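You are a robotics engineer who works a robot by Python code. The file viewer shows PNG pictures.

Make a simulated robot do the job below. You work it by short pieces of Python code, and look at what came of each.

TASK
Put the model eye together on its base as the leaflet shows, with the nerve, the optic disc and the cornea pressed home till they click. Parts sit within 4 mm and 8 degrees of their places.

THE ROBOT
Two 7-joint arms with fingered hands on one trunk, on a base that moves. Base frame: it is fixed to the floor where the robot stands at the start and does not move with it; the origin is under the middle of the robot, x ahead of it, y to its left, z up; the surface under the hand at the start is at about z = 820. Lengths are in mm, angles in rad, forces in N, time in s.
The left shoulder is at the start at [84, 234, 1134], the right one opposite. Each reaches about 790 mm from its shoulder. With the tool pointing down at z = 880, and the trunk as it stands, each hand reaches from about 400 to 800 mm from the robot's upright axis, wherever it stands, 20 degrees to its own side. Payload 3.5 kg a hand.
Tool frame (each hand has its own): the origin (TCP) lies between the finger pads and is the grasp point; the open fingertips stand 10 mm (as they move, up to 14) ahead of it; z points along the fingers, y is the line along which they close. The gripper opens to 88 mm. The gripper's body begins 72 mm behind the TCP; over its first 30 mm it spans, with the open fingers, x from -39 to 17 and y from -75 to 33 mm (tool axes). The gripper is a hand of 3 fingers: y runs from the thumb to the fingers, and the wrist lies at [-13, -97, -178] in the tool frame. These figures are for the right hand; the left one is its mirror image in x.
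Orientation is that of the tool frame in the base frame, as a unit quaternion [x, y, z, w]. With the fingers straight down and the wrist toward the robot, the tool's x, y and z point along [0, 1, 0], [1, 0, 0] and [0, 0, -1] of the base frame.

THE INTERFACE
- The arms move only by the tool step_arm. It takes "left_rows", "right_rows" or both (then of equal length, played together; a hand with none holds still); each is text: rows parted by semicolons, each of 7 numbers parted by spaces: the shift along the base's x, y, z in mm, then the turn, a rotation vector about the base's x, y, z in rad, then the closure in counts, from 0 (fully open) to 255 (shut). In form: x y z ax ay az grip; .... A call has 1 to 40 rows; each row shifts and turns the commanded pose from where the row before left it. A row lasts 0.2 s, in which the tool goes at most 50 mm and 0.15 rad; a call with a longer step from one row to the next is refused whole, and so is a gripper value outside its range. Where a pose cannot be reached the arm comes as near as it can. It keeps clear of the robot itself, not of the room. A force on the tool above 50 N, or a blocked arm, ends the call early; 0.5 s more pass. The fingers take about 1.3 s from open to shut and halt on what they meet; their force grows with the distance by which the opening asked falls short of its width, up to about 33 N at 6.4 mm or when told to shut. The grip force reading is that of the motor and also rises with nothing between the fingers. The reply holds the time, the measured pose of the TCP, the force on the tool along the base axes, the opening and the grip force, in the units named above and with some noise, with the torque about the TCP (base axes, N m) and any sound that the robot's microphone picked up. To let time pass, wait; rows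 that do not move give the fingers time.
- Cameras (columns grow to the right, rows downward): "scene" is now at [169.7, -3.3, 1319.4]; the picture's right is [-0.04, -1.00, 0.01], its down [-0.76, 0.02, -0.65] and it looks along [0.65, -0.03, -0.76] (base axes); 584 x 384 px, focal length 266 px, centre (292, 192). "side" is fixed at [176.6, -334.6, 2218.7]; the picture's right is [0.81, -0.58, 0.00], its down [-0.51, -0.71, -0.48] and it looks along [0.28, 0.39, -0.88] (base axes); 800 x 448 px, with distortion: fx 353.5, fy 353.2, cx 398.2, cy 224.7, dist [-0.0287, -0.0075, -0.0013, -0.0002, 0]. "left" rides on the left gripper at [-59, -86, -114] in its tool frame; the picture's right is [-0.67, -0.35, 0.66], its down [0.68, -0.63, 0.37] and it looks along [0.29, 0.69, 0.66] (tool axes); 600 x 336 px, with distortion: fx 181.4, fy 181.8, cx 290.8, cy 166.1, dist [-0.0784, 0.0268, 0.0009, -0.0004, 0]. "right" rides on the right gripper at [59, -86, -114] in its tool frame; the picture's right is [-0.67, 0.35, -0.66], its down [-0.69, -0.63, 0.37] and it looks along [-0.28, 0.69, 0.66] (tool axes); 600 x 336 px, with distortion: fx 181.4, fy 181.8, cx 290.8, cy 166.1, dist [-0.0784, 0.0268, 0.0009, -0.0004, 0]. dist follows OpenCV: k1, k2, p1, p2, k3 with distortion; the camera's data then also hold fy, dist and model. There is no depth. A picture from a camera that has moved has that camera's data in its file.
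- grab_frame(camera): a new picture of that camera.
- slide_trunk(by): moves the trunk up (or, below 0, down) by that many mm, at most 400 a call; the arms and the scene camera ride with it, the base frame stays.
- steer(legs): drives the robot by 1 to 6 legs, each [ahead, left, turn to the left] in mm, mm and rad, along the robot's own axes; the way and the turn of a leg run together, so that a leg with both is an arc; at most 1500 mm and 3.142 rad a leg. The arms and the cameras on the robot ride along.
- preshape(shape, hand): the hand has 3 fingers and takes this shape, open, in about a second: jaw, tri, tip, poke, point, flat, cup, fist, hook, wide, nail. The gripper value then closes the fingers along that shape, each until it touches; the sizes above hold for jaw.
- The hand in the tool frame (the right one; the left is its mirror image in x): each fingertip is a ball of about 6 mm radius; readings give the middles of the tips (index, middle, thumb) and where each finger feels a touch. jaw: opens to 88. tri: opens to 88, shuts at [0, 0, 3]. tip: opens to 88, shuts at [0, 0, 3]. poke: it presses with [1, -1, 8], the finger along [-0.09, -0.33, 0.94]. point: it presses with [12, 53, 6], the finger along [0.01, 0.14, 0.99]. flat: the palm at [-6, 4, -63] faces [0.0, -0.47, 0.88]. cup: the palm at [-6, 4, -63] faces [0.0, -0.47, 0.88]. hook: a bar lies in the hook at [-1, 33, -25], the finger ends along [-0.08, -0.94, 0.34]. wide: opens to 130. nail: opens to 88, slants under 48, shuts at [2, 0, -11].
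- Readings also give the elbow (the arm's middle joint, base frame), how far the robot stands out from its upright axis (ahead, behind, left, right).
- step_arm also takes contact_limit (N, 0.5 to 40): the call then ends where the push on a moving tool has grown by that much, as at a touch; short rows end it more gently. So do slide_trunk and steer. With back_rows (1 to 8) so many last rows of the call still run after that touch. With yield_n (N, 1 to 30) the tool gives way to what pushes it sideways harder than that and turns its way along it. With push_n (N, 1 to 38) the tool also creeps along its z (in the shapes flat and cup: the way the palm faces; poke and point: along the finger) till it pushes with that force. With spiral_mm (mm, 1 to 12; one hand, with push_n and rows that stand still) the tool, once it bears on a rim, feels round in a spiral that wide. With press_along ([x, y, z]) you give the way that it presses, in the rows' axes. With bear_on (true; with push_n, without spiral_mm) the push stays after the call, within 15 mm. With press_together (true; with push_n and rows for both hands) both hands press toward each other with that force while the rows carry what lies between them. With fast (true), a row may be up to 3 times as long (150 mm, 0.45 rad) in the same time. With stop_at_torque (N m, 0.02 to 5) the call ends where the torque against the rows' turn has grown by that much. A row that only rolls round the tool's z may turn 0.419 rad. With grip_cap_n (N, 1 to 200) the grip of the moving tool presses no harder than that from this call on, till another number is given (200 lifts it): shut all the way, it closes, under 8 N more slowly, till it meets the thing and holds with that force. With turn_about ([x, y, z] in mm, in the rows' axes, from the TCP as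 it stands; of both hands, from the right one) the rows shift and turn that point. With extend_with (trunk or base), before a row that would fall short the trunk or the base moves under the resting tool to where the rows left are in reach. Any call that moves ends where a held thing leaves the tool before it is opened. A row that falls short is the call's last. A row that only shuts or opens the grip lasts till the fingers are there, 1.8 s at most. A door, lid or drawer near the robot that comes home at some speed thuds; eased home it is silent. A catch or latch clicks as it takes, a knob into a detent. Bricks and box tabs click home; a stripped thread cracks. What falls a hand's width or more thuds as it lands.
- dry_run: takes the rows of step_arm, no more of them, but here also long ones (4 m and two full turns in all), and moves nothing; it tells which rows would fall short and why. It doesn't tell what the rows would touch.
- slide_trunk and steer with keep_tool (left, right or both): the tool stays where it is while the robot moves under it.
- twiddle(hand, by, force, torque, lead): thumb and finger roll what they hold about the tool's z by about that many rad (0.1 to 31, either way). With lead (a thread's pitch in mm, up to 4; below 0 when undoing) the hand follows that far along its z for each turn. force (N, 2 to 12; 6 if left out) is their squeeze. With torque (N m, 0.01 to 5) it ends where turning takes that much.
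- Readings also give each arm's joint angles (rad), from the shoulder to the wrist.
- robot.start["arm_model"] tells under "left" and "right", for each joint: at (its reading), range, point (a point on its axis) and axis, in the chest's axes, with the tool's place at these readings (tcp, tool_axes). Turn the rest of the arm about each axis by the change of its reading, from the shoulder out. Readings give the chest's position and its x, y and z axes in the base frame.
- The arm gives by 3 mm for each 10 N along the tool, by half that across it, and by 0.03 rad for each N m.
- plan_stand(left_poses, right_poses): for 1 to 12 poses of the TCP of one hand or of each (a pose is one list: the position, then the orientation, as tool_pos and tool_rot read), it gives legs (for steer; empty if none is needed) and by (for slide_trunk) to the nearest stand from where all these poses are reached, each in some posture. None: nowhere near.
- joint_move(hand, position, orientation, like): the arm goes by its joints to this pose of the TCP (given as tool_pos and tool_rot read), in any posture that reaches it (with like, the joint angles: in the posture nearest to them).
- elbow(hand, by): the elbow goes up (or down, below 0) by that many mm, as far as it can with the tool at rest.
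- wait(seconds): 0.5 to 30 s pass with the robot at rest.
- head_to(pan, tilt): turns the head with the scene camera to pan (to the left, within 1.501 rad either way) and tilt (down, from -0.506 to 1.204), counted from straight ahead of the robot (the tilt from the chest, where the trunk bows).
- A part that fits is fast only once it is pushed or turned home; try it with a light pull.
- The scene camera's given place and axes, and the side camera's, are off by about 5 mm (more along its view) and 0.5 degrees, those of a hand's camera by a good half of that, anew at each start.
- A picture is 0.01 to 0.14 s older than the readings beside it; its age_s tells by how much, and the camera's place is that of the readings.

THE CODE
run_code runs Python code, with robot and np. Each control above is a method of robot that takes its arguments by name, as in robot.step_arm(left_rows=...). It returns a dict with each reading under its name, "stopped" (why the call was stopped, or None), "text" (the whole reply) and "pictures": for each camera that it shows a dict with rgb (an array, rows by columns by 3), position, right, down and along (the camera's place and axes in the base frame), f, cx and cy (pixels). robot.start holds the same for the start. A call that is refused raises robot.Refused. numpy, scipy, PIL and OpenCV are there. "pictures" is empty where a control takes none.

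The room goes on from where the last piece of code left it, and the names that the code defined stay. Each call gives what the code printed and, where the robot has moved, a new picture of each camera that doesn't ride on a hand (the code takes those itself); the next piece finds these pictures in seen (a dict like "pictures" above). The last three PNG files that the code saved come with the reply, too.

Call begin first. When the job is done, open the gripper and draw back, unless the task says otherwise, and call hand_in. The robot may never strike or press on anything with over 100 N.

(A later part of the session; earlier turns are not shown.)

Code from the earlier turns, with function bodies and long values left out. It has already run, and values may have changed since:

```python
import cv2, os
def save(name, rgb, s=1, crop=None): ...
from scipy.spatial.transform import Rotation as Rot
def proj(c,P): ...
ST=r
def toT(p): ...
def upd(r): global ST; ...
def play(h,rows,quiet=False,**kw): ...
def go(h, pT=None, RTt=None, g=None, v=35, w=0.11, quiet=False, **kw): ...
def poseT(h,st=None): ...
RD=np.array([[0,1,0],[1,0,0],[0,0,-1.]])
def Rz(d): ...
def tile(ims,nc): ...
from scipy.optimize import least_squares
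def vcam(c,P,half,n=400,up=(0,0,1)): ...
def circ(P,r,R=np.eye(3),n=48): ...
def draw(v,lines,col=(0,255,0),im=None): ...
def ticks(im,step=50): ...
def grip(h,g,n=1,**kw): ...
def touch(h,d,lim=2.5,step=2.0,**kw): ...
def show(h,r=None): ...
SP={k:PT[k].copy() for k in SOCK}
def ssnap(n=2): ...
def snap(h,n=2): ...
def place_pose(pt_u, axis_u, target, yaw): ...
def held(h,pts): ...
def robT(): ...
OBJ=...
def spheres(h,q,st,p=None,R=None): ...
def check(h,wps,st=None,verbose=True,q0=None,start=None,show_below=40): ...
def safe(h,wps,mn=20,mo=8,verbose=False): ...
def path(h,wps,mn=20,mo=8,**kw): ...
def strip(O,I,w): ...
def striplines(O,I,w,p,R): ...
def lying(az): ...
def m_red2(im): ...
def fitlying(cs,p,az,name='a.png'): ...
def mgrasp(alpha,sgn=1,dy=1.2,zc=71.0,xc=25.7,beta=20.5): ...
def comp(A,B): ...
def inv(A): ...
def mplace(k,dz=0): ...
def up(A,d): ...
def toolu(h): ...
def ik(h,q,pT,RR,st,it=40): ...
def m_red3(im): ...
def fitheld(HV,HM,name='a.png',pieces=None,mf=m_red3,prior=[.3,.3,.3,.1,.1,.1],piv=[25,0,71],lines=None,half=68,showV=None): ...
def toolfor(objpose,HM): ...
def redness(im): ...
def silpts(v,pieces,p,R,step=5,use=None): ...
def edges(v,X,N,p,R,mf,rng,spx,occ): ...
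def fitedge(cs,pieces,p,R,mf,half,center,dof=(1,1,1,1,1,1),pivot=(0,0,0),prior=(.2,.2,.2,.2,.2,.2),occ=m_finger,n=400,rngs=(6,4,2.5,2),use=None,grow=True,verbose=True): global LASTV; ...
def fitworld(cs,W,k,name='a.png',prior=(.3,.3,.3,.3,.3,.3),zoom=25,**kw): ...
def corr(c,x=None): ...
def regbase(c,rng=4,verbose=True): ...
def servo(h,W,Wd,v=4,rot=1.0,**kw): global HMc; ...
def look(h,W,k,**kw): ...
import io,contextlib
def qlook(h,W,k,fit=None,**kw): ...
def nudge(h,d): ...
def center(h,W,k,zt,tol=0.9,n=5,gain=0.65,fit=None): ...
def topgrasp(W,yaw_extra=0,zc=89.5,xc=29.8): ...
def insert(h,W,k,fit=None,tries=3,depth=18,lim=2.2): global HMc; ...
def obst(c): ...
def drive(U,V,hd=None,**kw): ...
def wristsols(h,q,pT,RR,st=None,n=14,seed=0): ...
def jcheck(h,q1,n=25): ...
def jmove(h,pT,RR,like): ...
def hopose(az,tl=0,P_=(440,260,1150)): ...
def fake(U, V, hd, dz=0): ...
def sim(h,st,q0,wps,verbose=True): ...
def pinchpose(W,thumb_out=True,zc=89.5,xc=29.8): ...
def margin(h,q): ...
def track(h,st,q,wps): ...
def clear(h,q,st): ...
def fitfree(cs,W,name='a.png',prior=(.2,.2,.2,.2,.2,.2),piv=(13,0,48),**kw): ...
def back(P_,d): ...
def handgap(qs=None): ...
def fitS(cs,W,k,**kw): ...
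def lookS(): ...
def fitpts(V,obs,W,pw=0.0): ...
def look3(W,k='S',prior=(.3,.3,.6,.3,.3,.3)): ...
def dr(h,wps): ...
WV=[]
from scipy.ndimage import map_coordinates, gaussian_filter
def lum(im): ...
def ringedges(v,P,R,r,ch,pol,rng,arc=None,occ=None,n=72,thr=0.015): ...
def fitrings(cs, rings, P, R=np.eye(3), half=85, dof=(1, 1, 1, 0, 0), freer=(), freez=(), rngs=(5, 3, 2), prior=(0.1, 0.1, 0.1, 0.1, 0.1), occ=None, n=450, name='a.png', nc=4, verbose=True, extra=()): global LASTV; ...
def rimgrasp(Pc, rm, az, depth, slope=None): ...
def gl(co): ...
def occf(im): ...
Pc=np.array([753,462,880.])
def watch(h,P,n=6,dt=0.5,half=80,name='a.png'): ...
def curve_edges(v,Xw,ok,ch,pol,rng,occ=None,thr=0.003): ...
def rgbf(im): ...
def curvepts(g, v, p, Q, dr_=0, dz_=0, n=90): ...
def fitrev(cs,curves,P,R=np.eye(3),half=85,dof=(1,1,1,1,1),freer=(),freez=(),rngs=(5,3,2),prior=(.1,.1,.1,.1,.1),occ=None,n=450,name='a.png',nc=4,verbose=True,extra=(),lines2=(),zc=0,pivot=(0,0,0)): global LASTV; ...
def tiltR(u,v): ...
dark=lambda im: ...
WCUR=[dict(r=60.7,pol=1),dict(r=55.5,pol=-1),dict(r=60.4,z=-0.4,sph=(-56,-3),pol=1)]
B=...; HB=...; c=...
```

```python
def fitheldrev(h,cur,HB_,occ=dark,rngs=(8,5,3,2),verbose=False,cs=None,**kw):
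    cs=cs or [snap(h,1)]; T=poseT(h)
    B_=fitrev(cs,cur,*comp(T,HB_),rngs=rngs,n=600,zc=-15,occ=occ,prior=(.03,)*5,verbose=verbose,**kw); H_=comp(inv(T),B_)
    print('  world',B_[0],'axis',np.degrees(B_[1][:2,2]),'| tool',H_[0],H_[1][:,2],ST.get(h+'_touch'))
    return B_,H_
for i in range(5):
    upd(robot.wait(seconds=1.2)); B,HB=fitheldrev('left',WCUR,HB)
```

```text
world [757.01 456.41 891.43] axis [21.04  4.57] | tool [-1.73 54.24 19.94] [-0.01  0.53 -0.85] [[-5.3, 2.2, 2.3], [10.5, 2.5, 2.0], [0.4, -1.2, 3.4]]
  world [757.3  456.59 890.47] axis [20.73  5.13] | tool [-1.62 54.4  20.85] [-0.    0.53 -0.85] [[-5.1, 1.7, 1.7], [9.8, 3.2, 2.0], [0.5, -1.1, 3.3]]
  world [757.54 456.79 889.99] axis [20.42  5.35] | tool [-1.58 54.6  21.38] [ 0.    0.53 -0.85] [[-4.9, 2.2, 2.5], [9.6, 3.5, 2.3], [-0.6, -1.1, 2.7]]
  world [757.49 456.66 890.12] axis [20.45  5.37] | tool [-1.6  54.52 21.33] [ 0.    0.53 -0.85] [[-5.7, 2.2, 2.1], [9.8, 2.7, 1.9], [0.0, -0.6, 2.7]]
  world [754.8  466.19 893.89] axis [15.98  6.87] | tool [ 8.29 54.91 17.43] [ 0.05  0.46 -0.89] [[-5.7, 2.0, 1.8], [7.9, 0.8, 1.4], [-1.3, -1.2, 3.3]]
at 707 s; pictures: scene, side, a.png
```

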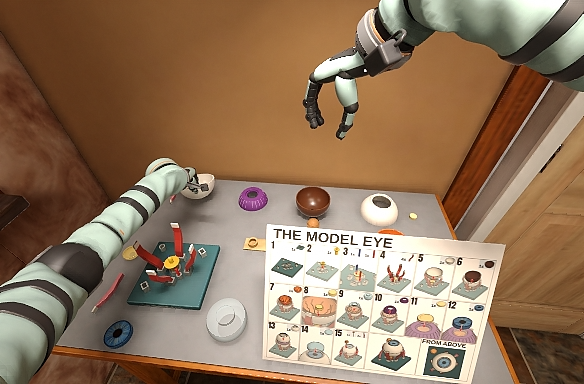

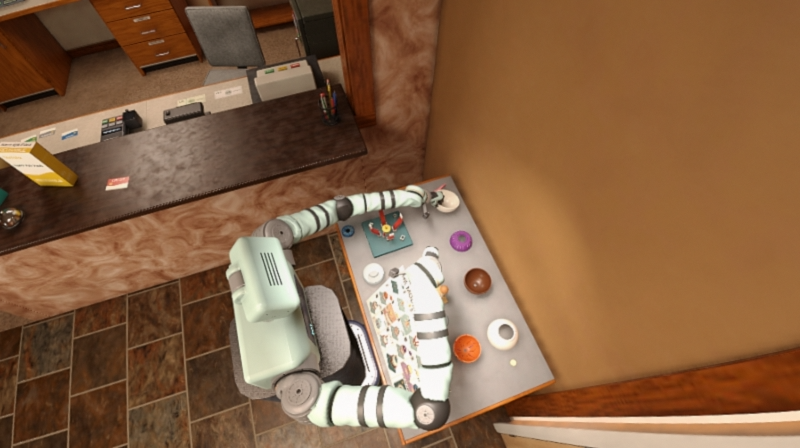

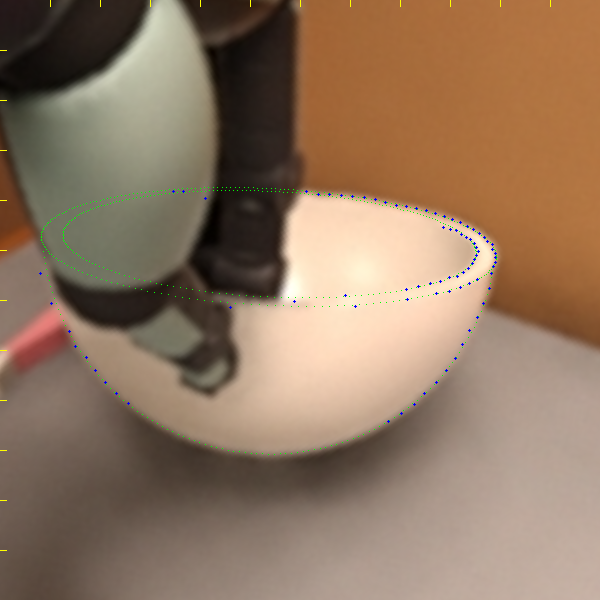

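```python
def toolforbowl(Pc,HB_,az):
    # tool pose that puts the held round part level at Pc, with the pinch -> centre direction along az
    a=HB_[1][:,2]; y=HB_[0]-a*(HB_[0]@a); y/=np.linalg.norm(y); M=np.c_[y,np.cross(a,y),a]   # part frame in the tool
    R=Rz(az)@M.T; return np.array(Pc,float)-R@HB_[0],R
C0=SP['C']*[1,1,0]
p,R=poseT('left')
for az in (30,40,50):
    wp=[(p+[-10,0,60],R),toolforbowl([720,450,1000],HB,20),toolforbowl([620,430,1050],HB,28),toolforbowl(C0+[0,0,1050],HB,az),toolforbowl(C0+[0,0,990],HB,az),toolforbowl(C0+[0,0,938],HB,az)]
    print(az); dr('left',wp); check('left',wp)
```

```text
30
left hand would fall short: row 4 (row 4: joint 4 at its end (1 is at the shoulder); short by 14.0 mm and 0.0 rad; another posture of the arm reaches the last pose; with extend_with the robot looks for a place from which the rows are in reach)
[691. 444. 961.] ik 0.002 {} elb [ 278.  464. 1114.] q [ 0.84  0.71 -0.46  1.07  0.79 -1.09  0.87]
[666. 430. 990.] ik 0.000 {} elb [ 227.  492. 1081.] q [ 0.62  0.77 -0.43  1.46  0.39 -1.    1.11]
[ 569.  403. 1040.] ik 0.000 {} elb [ 183.  496. 1049.] q [ 0.44  0.74 -0.28  1.98  0.46 -1.59  1.35]
[ 406.  389. 1040.] ik 0.153 {} elb [ 68. 359. 949.] q [ 0.03  0.16  0.    2.45  0.19 -1.71  0.86]
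[406. 389. 980.] ik 0.117 {'mS': (19, 'finger')} elb [ -2. 350. 950.] q [-0.19  0.13 -0.03  2.44  0.06 -1.38  0.78]
[406. 389. 928.] ik 0.000 {'nerve': (34, 'finger'), 'mE': (34, 'finger'), 'mS': (6, 'finger')} elb [-27. 354. 956.] q [-0.27  0.16 -0.08  2.3  -0.09 -1.15  0.83]
40
every row is in reach
[691. 444. 961.] ik 0.002 {} elb [ 278.  464. 1114.] q [ 0.84  0.71 -0.46  1.07  0.79 -1.09  0.87]
[666. 430. 990.] ik 0.000 {} elb [ 227.  492. 1081.] q [ 0.62  0.77 -0.43  1.46  0.39 -1.    1.11]
[ 569.  403. 1040.] ik 0.000 {} elb [ 183.  496. 1049.] q [ 0.44  0.74 -0.28  1.98  0.46 -1.59  1.35]
[ 412.  381. 1040.] ik 0.062 {} elb [ 73. 255. 951.] q [ 0.05 -0.18 -0.    2.46 -0.18 -1.62  0.68]
[412. 381. 980.] ik 0.031 {'mE': (35, 'finger'), 'mS': (25, 'finger')} elb [ 18. 267. 949.] q [-0.14 -0.14 -0.04  2.39 -0.23 -1.36  0.72]
[412. 381. 928.] ik 0.000 {'nerve': (34, 'finger'), 'mE': (25, 'finger'), 'mS': (14, 'finger')} elb [ -8. 278. 951.] q [-0.22 -0.1  -0.07  2.26 -0.34 -1.17  0.82]
50
every row is in reach
[691. 444. 961.] ik 0.002 {} elb [ 278.  464. 1114.] q [ 0.84  0.71 -0.46  1.07  0.79 -1.09  0.87]
[666. 430. 990.] ik 0.000 {} elb [ 227.  492. 1081.] q [ 0.62  0.77 -0.43  1.46  0.39 -1.    1.11]
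[ 569.  403. 1040.] ik 0.000 {} elb [ 183.  496. 1049.] q [ 0.44  0.74 -0.28  1.98  0.46 -1.59  1.35]
[ 419.  374. 1040.] ik 0.000 {} elb [119. 403. 968.] q [ 0.19  0.35 -0.31  2.42  0.21 -2.34  1.63]
[419. 374. 980.] ik 0.000 {'mE': (28, 'finger'), 'mS': (31, 'finger')} elb [ 87. 431. 973.] q [ 0.1   0.45 -0.43  2.31  0.1  -2.16  1.76]
[419. 374. 928.] ik 0.000 {'nerve': (34, 'finger'), 'mE': (16, 'finger'), 'mS': (22, 'finger')} elb [ 73. 445. 977.] q [ 0.06  0.51 -0.52  2.19  0.01 -2.02  1.87]
at 707 s; pictures: scene, side
```

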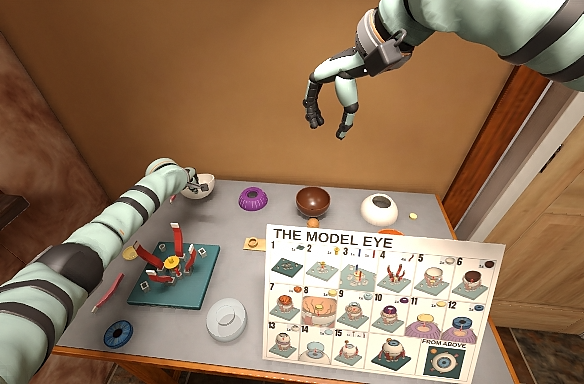

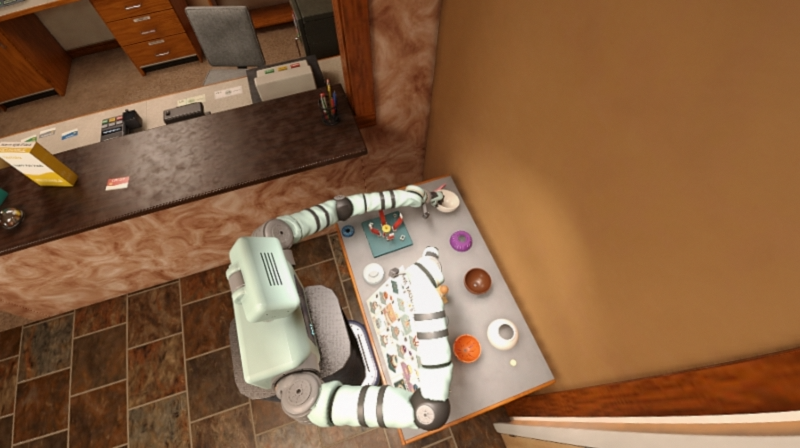

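```python
wp=[(p+[-8,0,55],R),toolforbowl([730,452,1000],HB,20),toolforbowl([720,450,1050],HB,30)]
path('left',wp,v=18,w=0.05)
B,HB=fitheldrev('left',WCUR,HB)
print(robT())
```

```text
left T [ 670.63  422.75 1041.8 ] F [-0.84 -0.35 -0.2 ] open 0.0 gf 32.8 elb [ 250.  469. 1082.]  ['left_touch: [[-5.3, 2.3, 2.6], [9.0, 1.1, 1.8], [0.2, -2.7, 2.8]]']
  world [ 718.1   449.36 1053.39] axis [-0.75 -0.29] | tool [ 7.42 52.99 15.29] [ 0.05  0.45 -0.89] [[-5.3, 2.3, 2.6], [9.0, 1.1, 1.8], [0.2, -2.7, 2.8]]
[22.92 70.54  0.47]
at 714 s; pictures: scene, side, a.png
```

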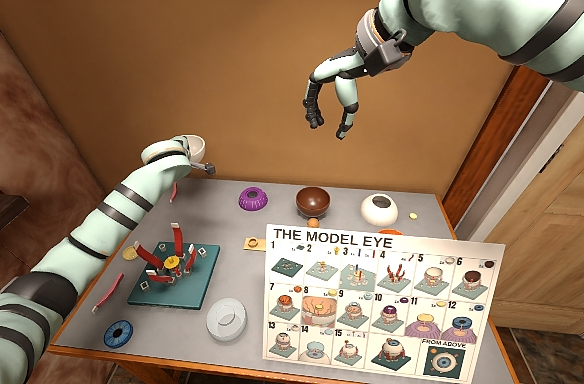

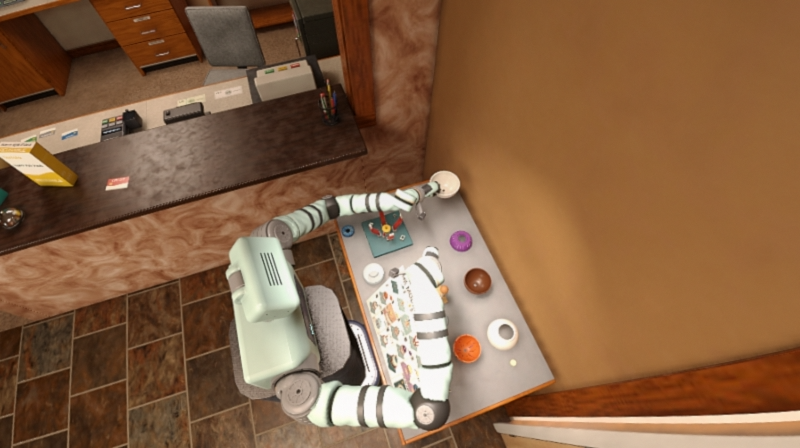

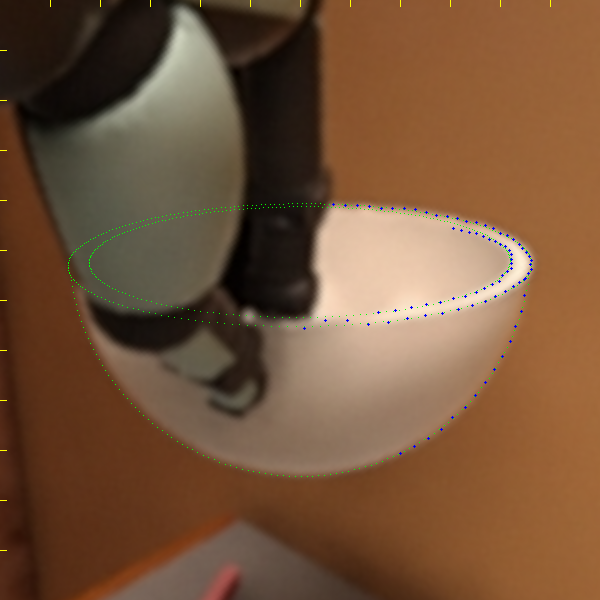

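```python
drive(-120,50)
del OBJ['wbowl']; SKIP=set()
B,HB=fitheldrev('left',WCUR,HB)
for az in (45,):
    wp=[toolforbowl(C0+[0,0,1045],HB,az),toolforbowl(C0+[0,0,990],HB,az),toolforbowl(C0+[0,0,938],HB,az)]
    print(az); dr('left',wp); check('left',wp)
for P,yaw in [((450,230,1150),75),((440,260,1150),65),((420,280,1150),60)]:
    R_=Rz(yaw)@RD; print(np.array(P)+R_@[59,-86,-114]); w_=[(np.array([P[0],P[1],1250.]),R_),(np.array(P,float),R_)]; dr('right',w_); check('right',w_)
```

```text
robot [-131.56   45.72    0.19]  ['left_touch: [[-5.4, 2.0, 2.0], [9.0, 0.6, 1.5], [0.7, -1.8, 3.0]]']
  world [ 571.86  428.53 1052.51] axis [-0.83 -0.33] | tool [ 7.35 54.07 16.52] [ 0.05  0.45 -0.89] [[-5.4, 2.0, 2.0], [9.0, 0.6, 1.5], [0.7, -1.8, 3.0]]
45
every row is in reach
[ 416.  378. 1035.] ik 0.000 {} elb [  60.  409. 1017.] q [ 0.49  0.48 -0.25  1.92  0.28 -1.95  1.53]
[416. 378. 980.] ik 0.000 {'mE': (32, 'finger'), 'mS': (28, 'finger')} elb [  41.  417. 1010.] q [ 0.43  0.51 -0.34  1.83  0.18 -1.8   1.6 ]
[416. 378. 928.] ik 0.000 {'nerve': (34, 'finger'), 'mE': (20, 'finger'), 'mS': (18, 'finger')} elb [  30.  419. 1005.] q [ 0.39  0.52 -0.42  1.72  0.08 -1.67  1.68]
[ 370.75  162.2  1264.  ]
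right hand would fall short: row 1, 2 (row 1: the arm is stretched; short by 39.0 mm and 0.07 rad; no clear posture reaches the last pose from here; it does with the base 100.0 mm ahead and 0.0 to the left; it does with the tool turned by [0.122, -0.506, 0.0] 
[ 450.  230. 1250.] ik 0.137 {} elb [ 180.  -55. 1357.] q [ 2.02  0.09 -1.46  0.36  2.7  -1.33 -0.26]
[ 450.  230. 1150.] ik 0.155 {} elb [ 186.  -46. 1308.] q [ 1.89  0.01 -1.56  0.36  2.67 -1.2  -0.36]
[ 350.18  206.99 1264.  ]
right hand would fall short: row 1, 2 (row 1: the arm is stretched; short by 39.0 mm and 0.035 rad; no clear posture reaches the last pose from here; it does with the base 71.0 mm ahead and 71.0 to the left; it does with the tool turned by [0.401, -0.349, 0.0]
[ 440.  260. 1250.] ik 0.128 {} elb [ 170.  -39. 1360.] q [ 2.06  0.03 -1.52  0.38  2.62 -1.24 -0.05]
[ 440.  260. 1150.] ik 0.153 {} elb [ 176.  -29. 1310.] q [ 1.92 -0.05 -1.56  0.38  2.52 -1.1  -0.11]
[ 325.9   235.02 1264.  ]
right hand would fall short: row 1, 2 (row 1: the arm is stretched; short by 32.0 mm and 0.017 rad; no clear posture reaches the last pose from here; it does with the base 71.0 mm ahead and 71.0 to the left; it does with the tool turned by [0.367, -0.384, 0.0]
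[ 420.  280. 1250.] ik 0.088 {} elb [ 152.   -9. 1357.] q [ 2.12 -0.07 -1.64  0.27  2.71 -1.25  0.06]
[ 420.  280. 1150.] ik 0.103 {} elb [ 159.   -2. 1305.] q [ 1.94 -0.15 -1.5   0.27  2.41 -1.15  0.03]
at 716 s; pictures: scene, side, a.png
```

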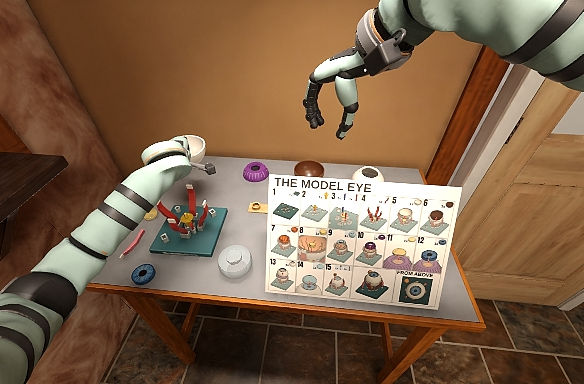

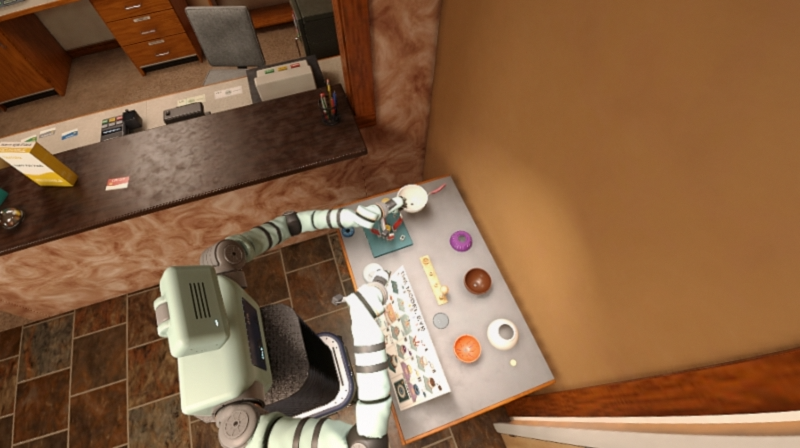

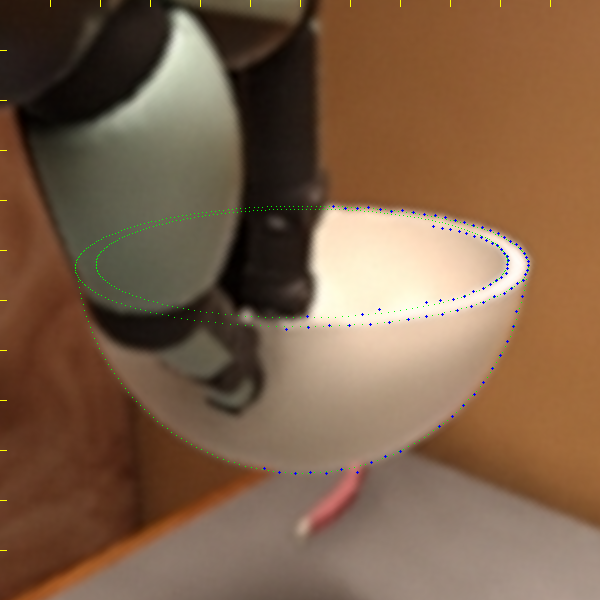

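```python
path('left',[toolforbowl(C0+[0,0,1045],HB,45)],v=18,w=0.05)
B,HB=fitheldrev('left',WCUR,HB)
path('left',[toolforbowl(C0+[0,0,1000],HB,45)],v=10,w=0.05)
R_=Rz(58)@RD; w_=[(np.array([390,215,1200.]),R_)]
if dr('right',w_): path('right',w_,mn=50)
upd(robot.wait(seconds=0.5))
c=regbase(snap('left',3)); s=regbase(ssnap(3)); rc=regbase(snap('right',3),rng=5)
B,HB=fitheldrev('left',WCUR,HB,cs=[c,s,rc],lines2=[circ(C0+[0,0,899],4),circ(C0+[0,0,882],20)],half=100,verbose=True)
```

```text
left T [ 417.17  376.5  1034.9 ] F [-0.25  0.14 -1.6 ] open 0.0 gf 33.1 elb [  58.  404. 1015.]  ['left_touch: [[-4.8, 0.6, 2.3], [9.6, 2.3, 2.0], [0.5, -1.6, 3.0]]']
  world [ 460.27  412.61 1043.98] axis [ 1.62 -0.62] | tool [ 2.32 54.13 17.57] [ 0.03  0.47 -0.88] [[-4.8, 0.6, 2.3], [9.6, 2.3, 2.0], [0.5, -1.6, 3.0]]
left T [415.94 377.5  989.6 ] F [ 0.84 -0.38 -0.6 ] open 0.0 gf 33.2 elb [  45.  401. 1008.]  ['left_touch: [[-3.6, 1.5, 2.3], [9.3, 2.9, 2.4], [1.7, -0.8, 3.3]]']
every row is in reach
right T [ 389.64  216.1  1200.4 ] F [-0.91  0.98  0.3 ] open 32.6 gf 0.1 elb [ 213. -117. 1309.]  ['left_touch: [[-5.1, 0.9, 1.7], [8.7, 2.5, 2.4], [0.6, -0.8, 3.2]]']
left base seen at [-1.2 -2.8] [('oNE', (-1.2, -2.8))]
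scene no sockets
right base seen at [ 0.8 -0.8] [('oNE', (0.8, -0.8))]
fit [458.41 416.56 999.  ] axis deg [0.75 0.53] r [np.float64(60.7), np.float64(55.5), np.float64(60.4)] z [np.float64(0.0), np.float64(0.0), np.float64(-0.4)] med px 0.19 n [68, 124, 142]
  world [458.41 416.56 999.  ] axis [0.75 0.53] | tool [ 0.05 55.57 18.67] [ 0.03  0.48 -0.88] [[-4.7, 1.0, 1.9], [8.8, 3.5, 1.7], [1.3, -1.4, 2.7]]
at 721 s; pictures: scene, side, a.png
```

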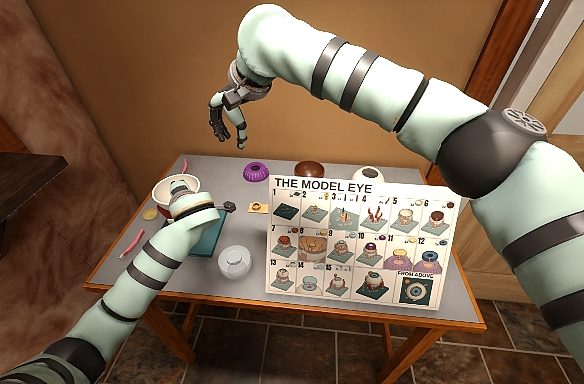

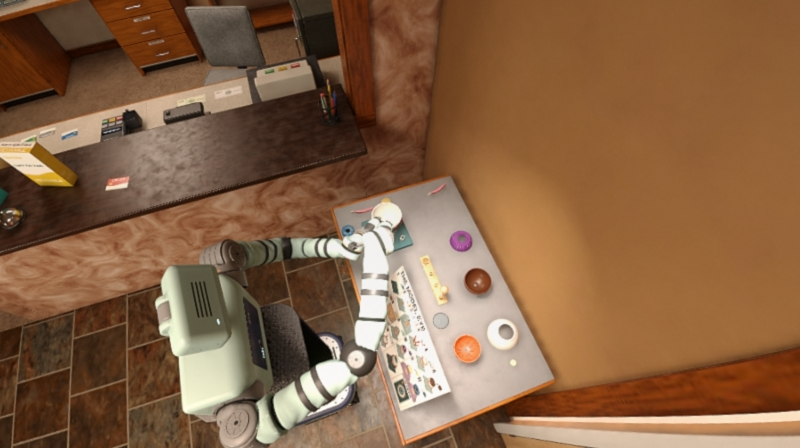

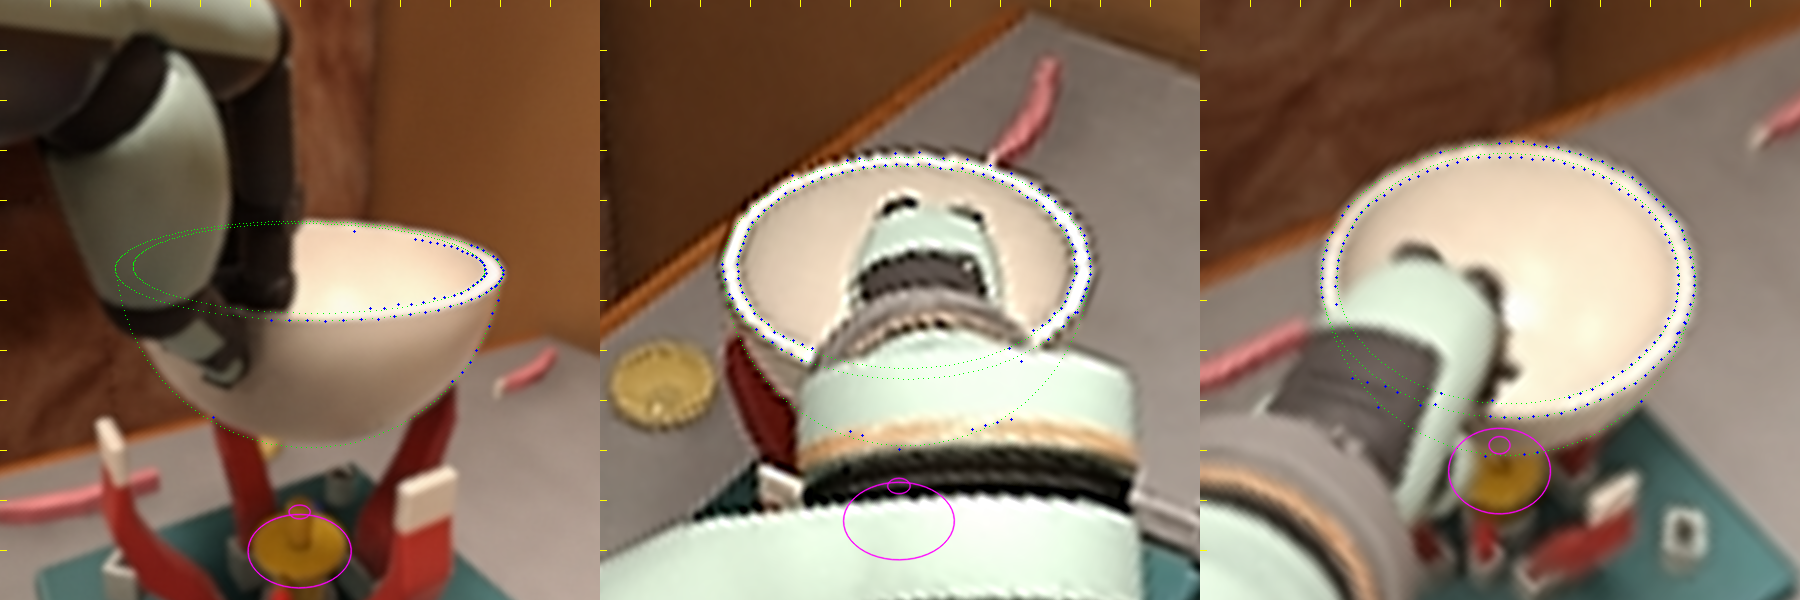

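```python
NL=[circ(C0+[0,0,899],4),circ(C0+[0,0,882],20)]
def lookbowl(cur,HB_,hz,occ=dark,rngs=(6,4,2.5,2),views='lsr',half=90,**kw):
    with contextlib.redirect_stdout(io.StringIO()):
        cs=[]
        if 'l' in views: cs.append(snap('left',1))
        if 's' in views: cs.append(ssnap(1))
        if 'r' in views: cs.append(regbase(snap('right',1),rng=4))
        B_,H_=fitheldrev('left',cur,HB_,cs=cs,occ=occ,rngs=rngs,lines2=NL,half=half,**kw)
    hole=B_[0]+B_[1][:,2]*hz
    print('  centre',B_[0]-C0,'axis',np.degrees(B_[1][:2,2]),'hole',hole-C0,'| tool',H_[0],'TCP',poseT('left')[0],'F',toT(ST['left_contact_force']))
    return B_,H_
def movebowl(B_,Pc,gain=1.0,rot=0.8,v=4,**kw):
    p,R=poseT('left'); a=B_[1][:,2]; dR=Rot.from_rotvec(rot*np.cross(a,[0,0,1])).as_matrix()
    tgt=B_[0]+(np.array(Pc)-B_[0])*[gain,gain,1]
    return go('left',tgt+dR@(p-B_[0]),dR@R,v=v,w=0.03,quiet=True,**kw)
B,HB=lookbowl(WCUR,HB,-56)
movebowl(B,C0+[0,0,978],v=6); B,HB=lookbowl(WCUR,HB,-56)
movebowl(B,C0+[0,0,963],v=4); B,HB=lookbowl(WCUR,HB,-56)
```

```text
centre [  3.53  -0.78 998.32] axis [ 0.76 -0.12] hole [  2.79  -0.65 942.32] | tool [-0.32 55.94 19.62] TCP [415.75 377.44 989.7 ] F [-0.19 -0.78 -0.6 ]
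  centre [ -0.02   1.16 977.88] axis [-0.62  0.5 ] hole [  0.58   0.68 921.89] | tool [-0.76 55.55 19.35] TCP [412.39 380.   968.6 ] F [-0.17  0.58 -1.6 ]
  centre [ -0.26   0.06 963.53] axis [-0.13  0.49] hole [ -0.13  -0.42 907.53] | tool [-0.32 55.41 18.87] TCP [412.63 378.82 954.2 ] F [-0.2  1.4 -0.7]
at 724 s; pictures: scene, side, a.png
```

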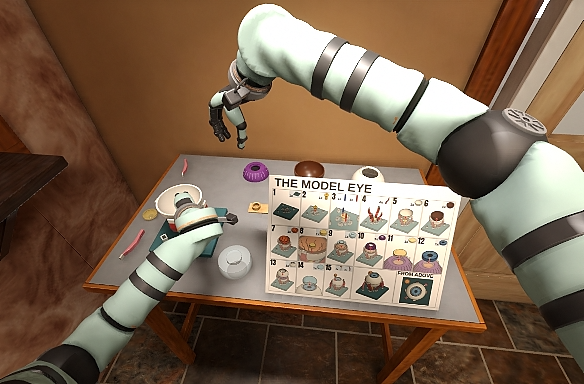

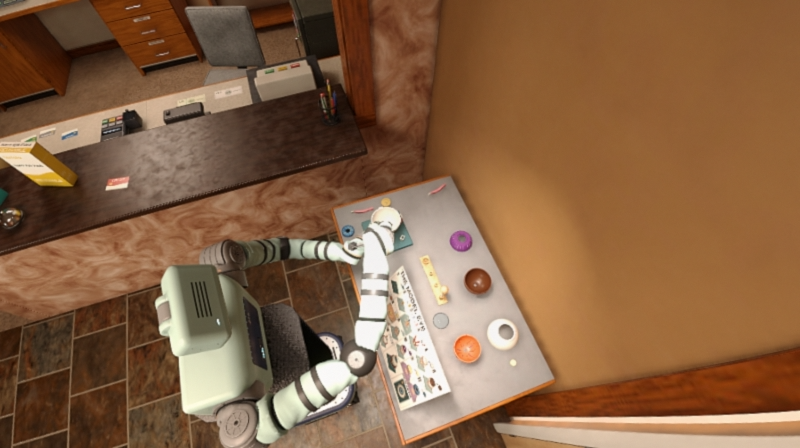

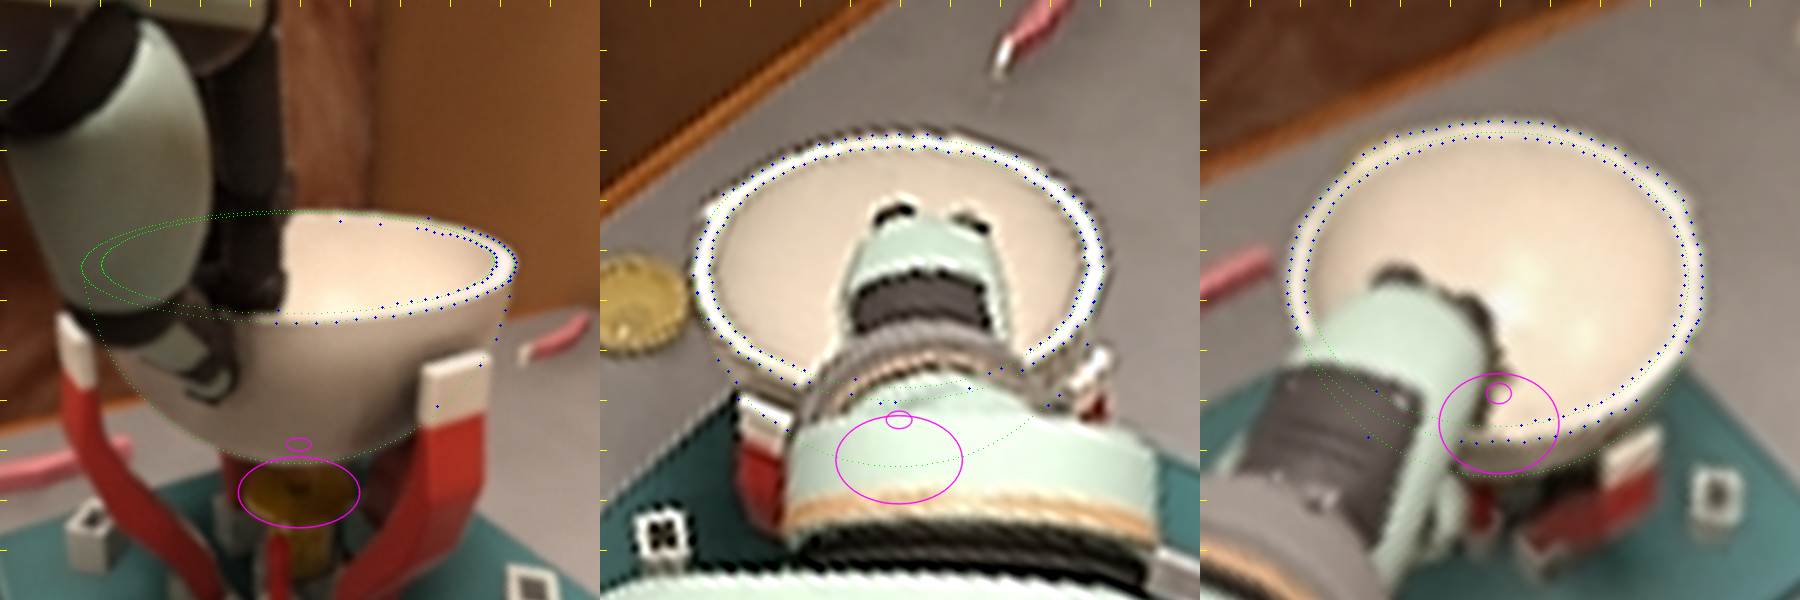

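```python
r=touch('left',[0,0,-14],lim=2.5,step=2); print(r['stopped'])
B,HB=lookbowl(WCUR,HB,-56)
```

```text
left T [412.41 378.86 940.7 ] F [-0.33 -0.3   0.1 ] open 0.0 gf 32.9 elb [  30.  404. 1002.]  ['left_touch: [[-5.4, 1.3, 1.7], [10.3, 1.9, 2.1], [0.3, -1.0, 3.1]]']
None
  centre [ -1.37   1.49 950.74] axis [-1.41  0.74] hole [  0.01   0.77 894.76] | tool [ 1.32 55.98 18.42] TCP [412.41 378.86 940.7 ] F [-0.33 -0.3   0.1 ]
at 726 s; pictures: scene, side, a.png
```

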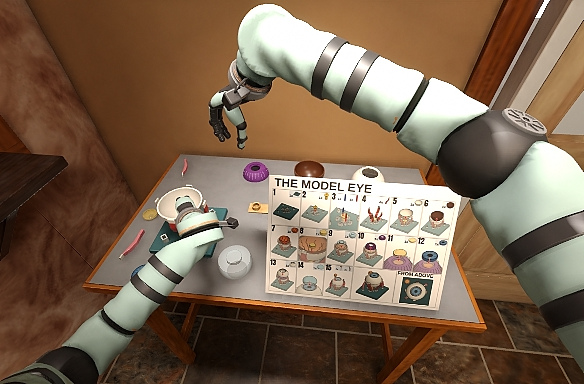

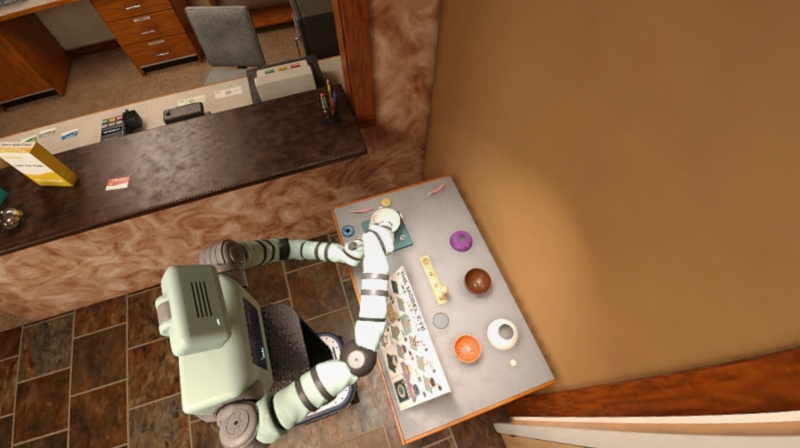

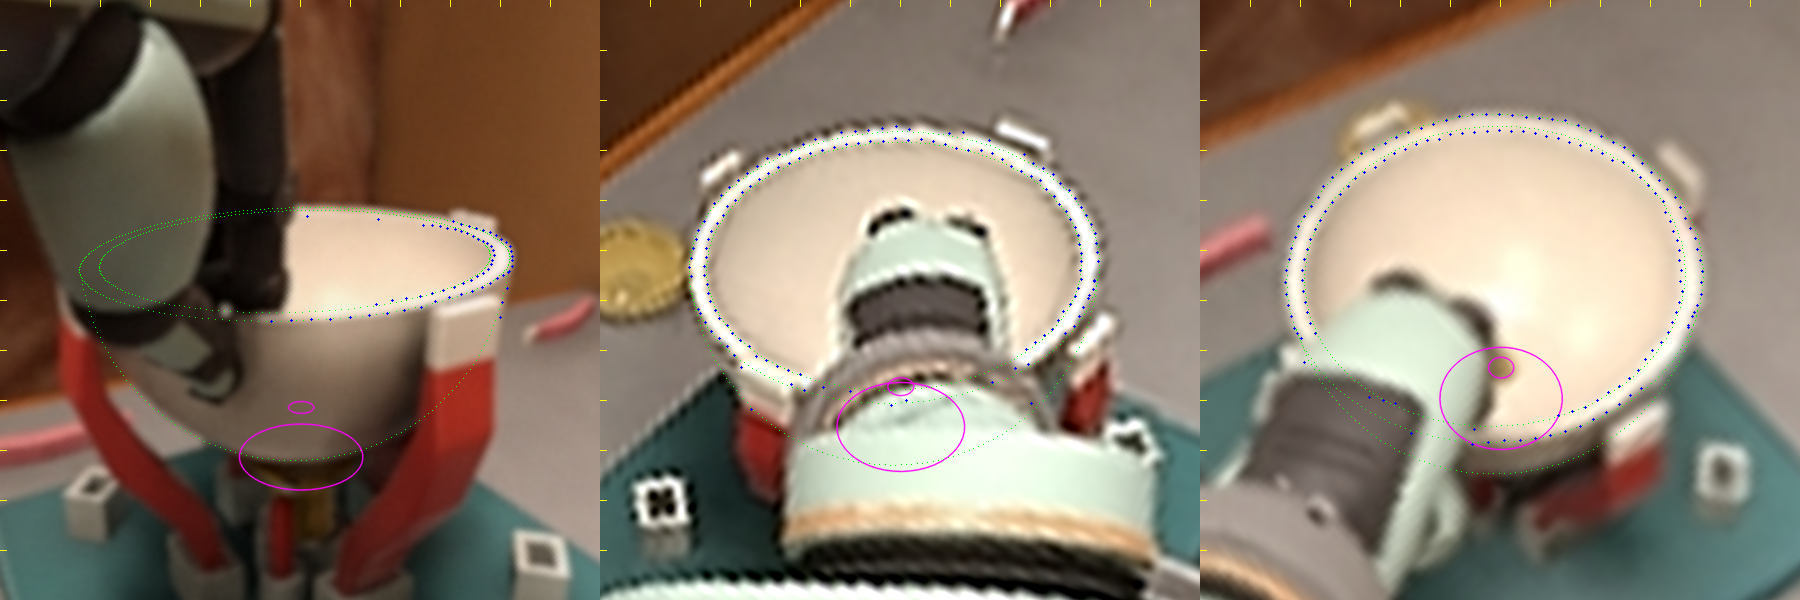

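```python
r=touch('left',[0.5,-0.3,-8],lim=2.5,step=2); print(r['stopped'])
B,HB=lookbowl(WCUR,HB,-56)
r=touch('left',[0,0,-5],lim=2.5,step=1.5); print(r['stopped'])
B,HB=lookbowl(WCUR,HB,-56)
```

```text
left T [413.48 377.71 932.4 ] F [ 0.92  0.06 -0.9 ] open 0.0 gf 32.6 elb [ 31. 406. 999.]  ['left_touch: [[-4.6, 2.4, 2.1], [9.7, 2.5, 1.8], [0.3, -1.0, 3.2]]']
None
  centre [ -1.39   1.15 942.72] axis [-2.02 -0.1 ] hole [  0.59   1.25 886.76] | tool [ 2.66 55.88 18.08] TCP [413.48 377.71 932.4 ] F [ 0.92  0.06 -0.9 ]
left T [413.61 376.91 928.8 ] F [-0.46  0.49 -0.3 ] open 0.0 gf 33.5 elb [ 28. 403. 999.] STOP stopped in row 4 (left hand): the force on the tool changed by as much as was asked; the commanded pose now lies on the row's line, as far along as th ['left_touch: [[-4.9, 2.3, 1.6], [8.7, 1.8, 2.0], [0.5, -1.5, 3.2]]']
stopped in row 4 (left hand): the force on the tool changed by as much as was asked; the commanded pose now lies on the row's line, as far along as the tool got
  centre [ -3.03   1.56 941.01] axis [-4.4  -0.88] hole [  1.27   2.42 885.18] | tool [ 4.8  56.31 16.24] TCP [413.61 376.91 928.8 ] F [-0.46  0.49 -0.3 ]
at 729 s; pictures: scene, side, a.png
```

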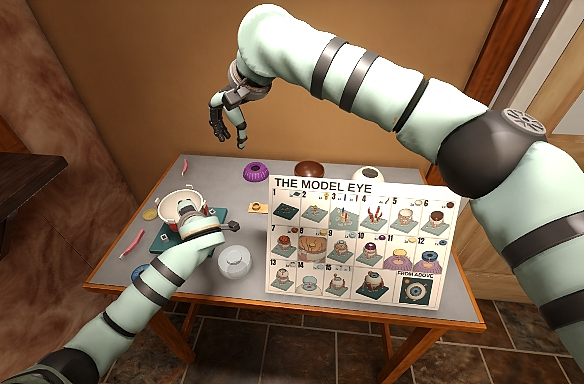

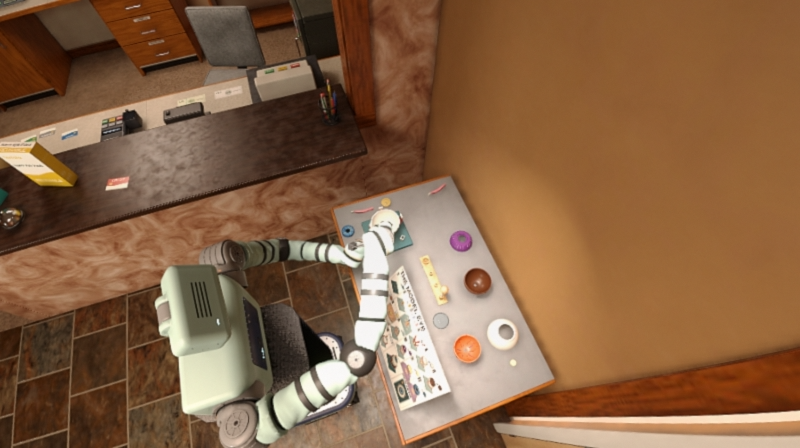

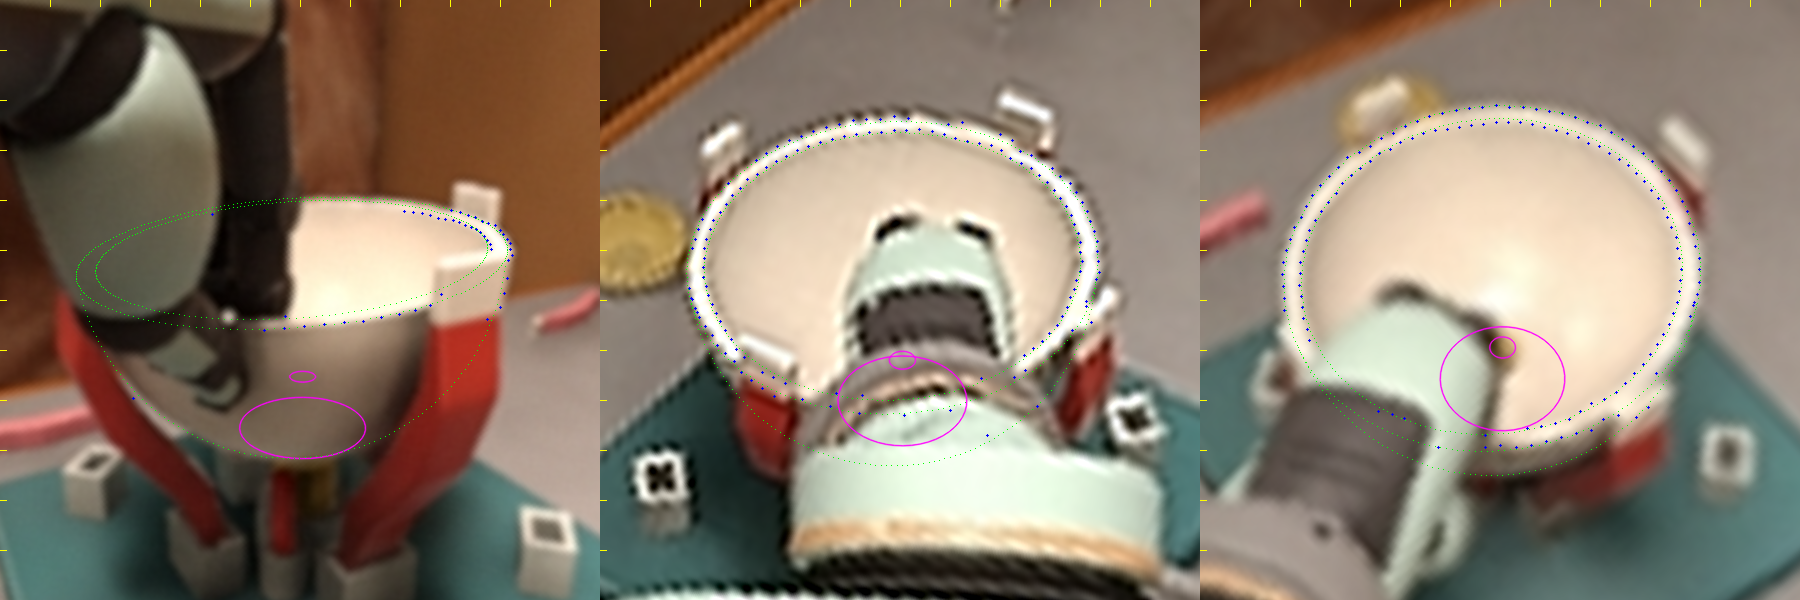

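```python
nudge('left',np.array([0.7,0.5,2.2]))
B,HB=lookbowl(WCUR,HB,-56)
play('left',[[0]*6+[g] for g in (240,232,224,215,205,195,185,185)],quiet=True); show('left')
p,R=poseT('left')
r=go('left',p+[0,0,35]+R@[0,0,-10],None,v=6,contact_limit=3)
r=go('left',poseT('left')[0]+[-15,-15,40],None,v=15)
upd(robot.wait(seconds=0.5))
c=snap('left',3); s=regbase(ssnap(3)); rc=regbase(snap('right',3))
B=fitrev([c,s,rc],WCUR,C0+[0,0,939],rngs=(6,4,3,2),n=600,zc=-15,occ=dark,lines2=NL,half=90); print(B[0]-C0)
```

```text
centre [ -2.92   2.51 941.57] axis [-3.77  0.84] hole [  0.77   1.69 885.7 ] | tool [ 4.27 55.93 17.03] TCP [413.34 378.19 930.4 ] F [ 0.06  0.85 -0.6 ]
left T [413.21 378.26 930.7 ] F [-0.51 -0.05  0.2 ] open 23.7 gf 0.1 elb [  32.  403. 1001.]  ['left_mean force: [0.08, -0.23, -0.32]', 'right_mean force: [-0.09, 0.03, -0.11]']
left T [411.03 375.42 975.3 ] F [-0.55  0.46  0.  ] open 23.7 gf 0.1 elb [  38.  397. 1000.]  
left T [ 395.63  359.74 1014.8 ] F [ 0.1 -0.7 -0.2] open 23.7 gf 0.0 elb [ 43. 380. 996.]  
scene no sockets
right base seen at [ 0.2 -1.4] [('oNE', (0.2, -1.4))]
fit [456.9  418.76 939.45] axis deg [ 0.23 -0.01] r [np.float64(60.7), np.float64(55.5), np.float64(60.4)] z [np.float64(0.0), np.float64(0.0), np.float64(-0.4)] med px 0.37 n [154, 58, 111]
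[  1.22   1.16 939.45]
at 736 s; pictures: scene, side, a.png
```

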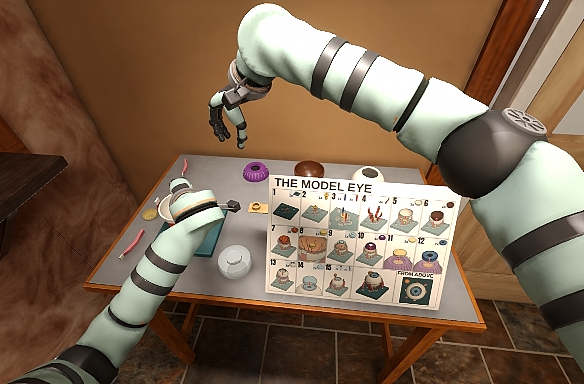

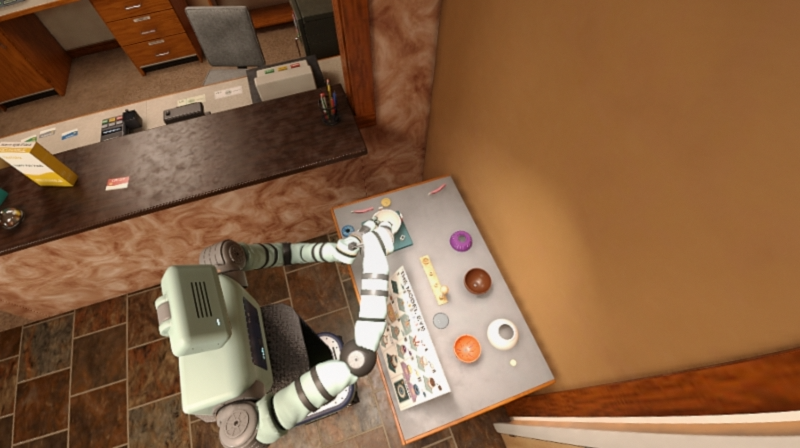

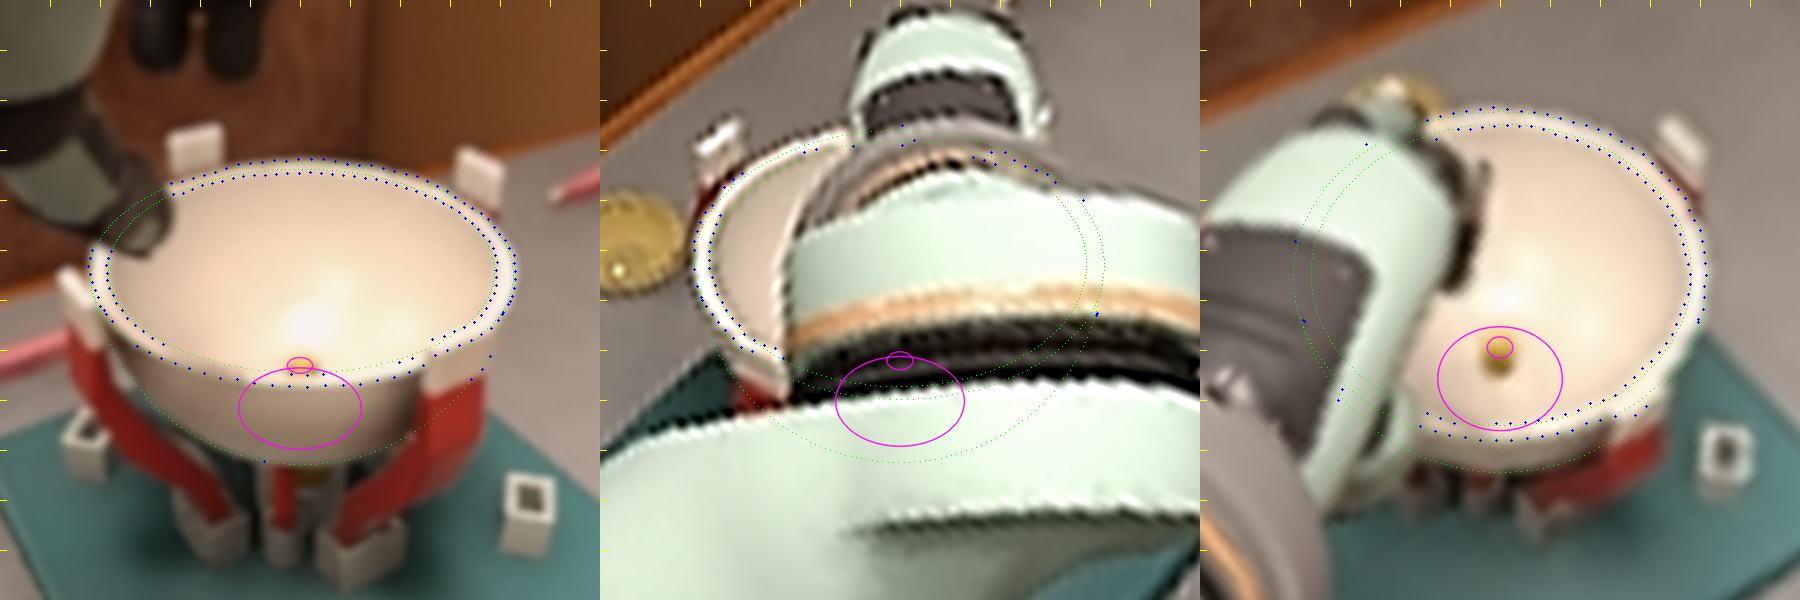

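```python
OBJ['eye']=[455.7,417.6,61,940]
print(ST['stands out'],ST['chest position'],ST['right_joint angles'],ST['left_joint angles'])
```

```text
[559.0, 262.0, 399.0, 304.0] [-117.9, 87.1, 1247.8] [1.759, 0.236, -1.038, 1.045, 1.841, -1.398, 0.578] [0.424, 0.372, -0.279, 1.951, 0.12, -1.997, 1.597]
at 736 s; pictures: none, as the robot has not moved
```

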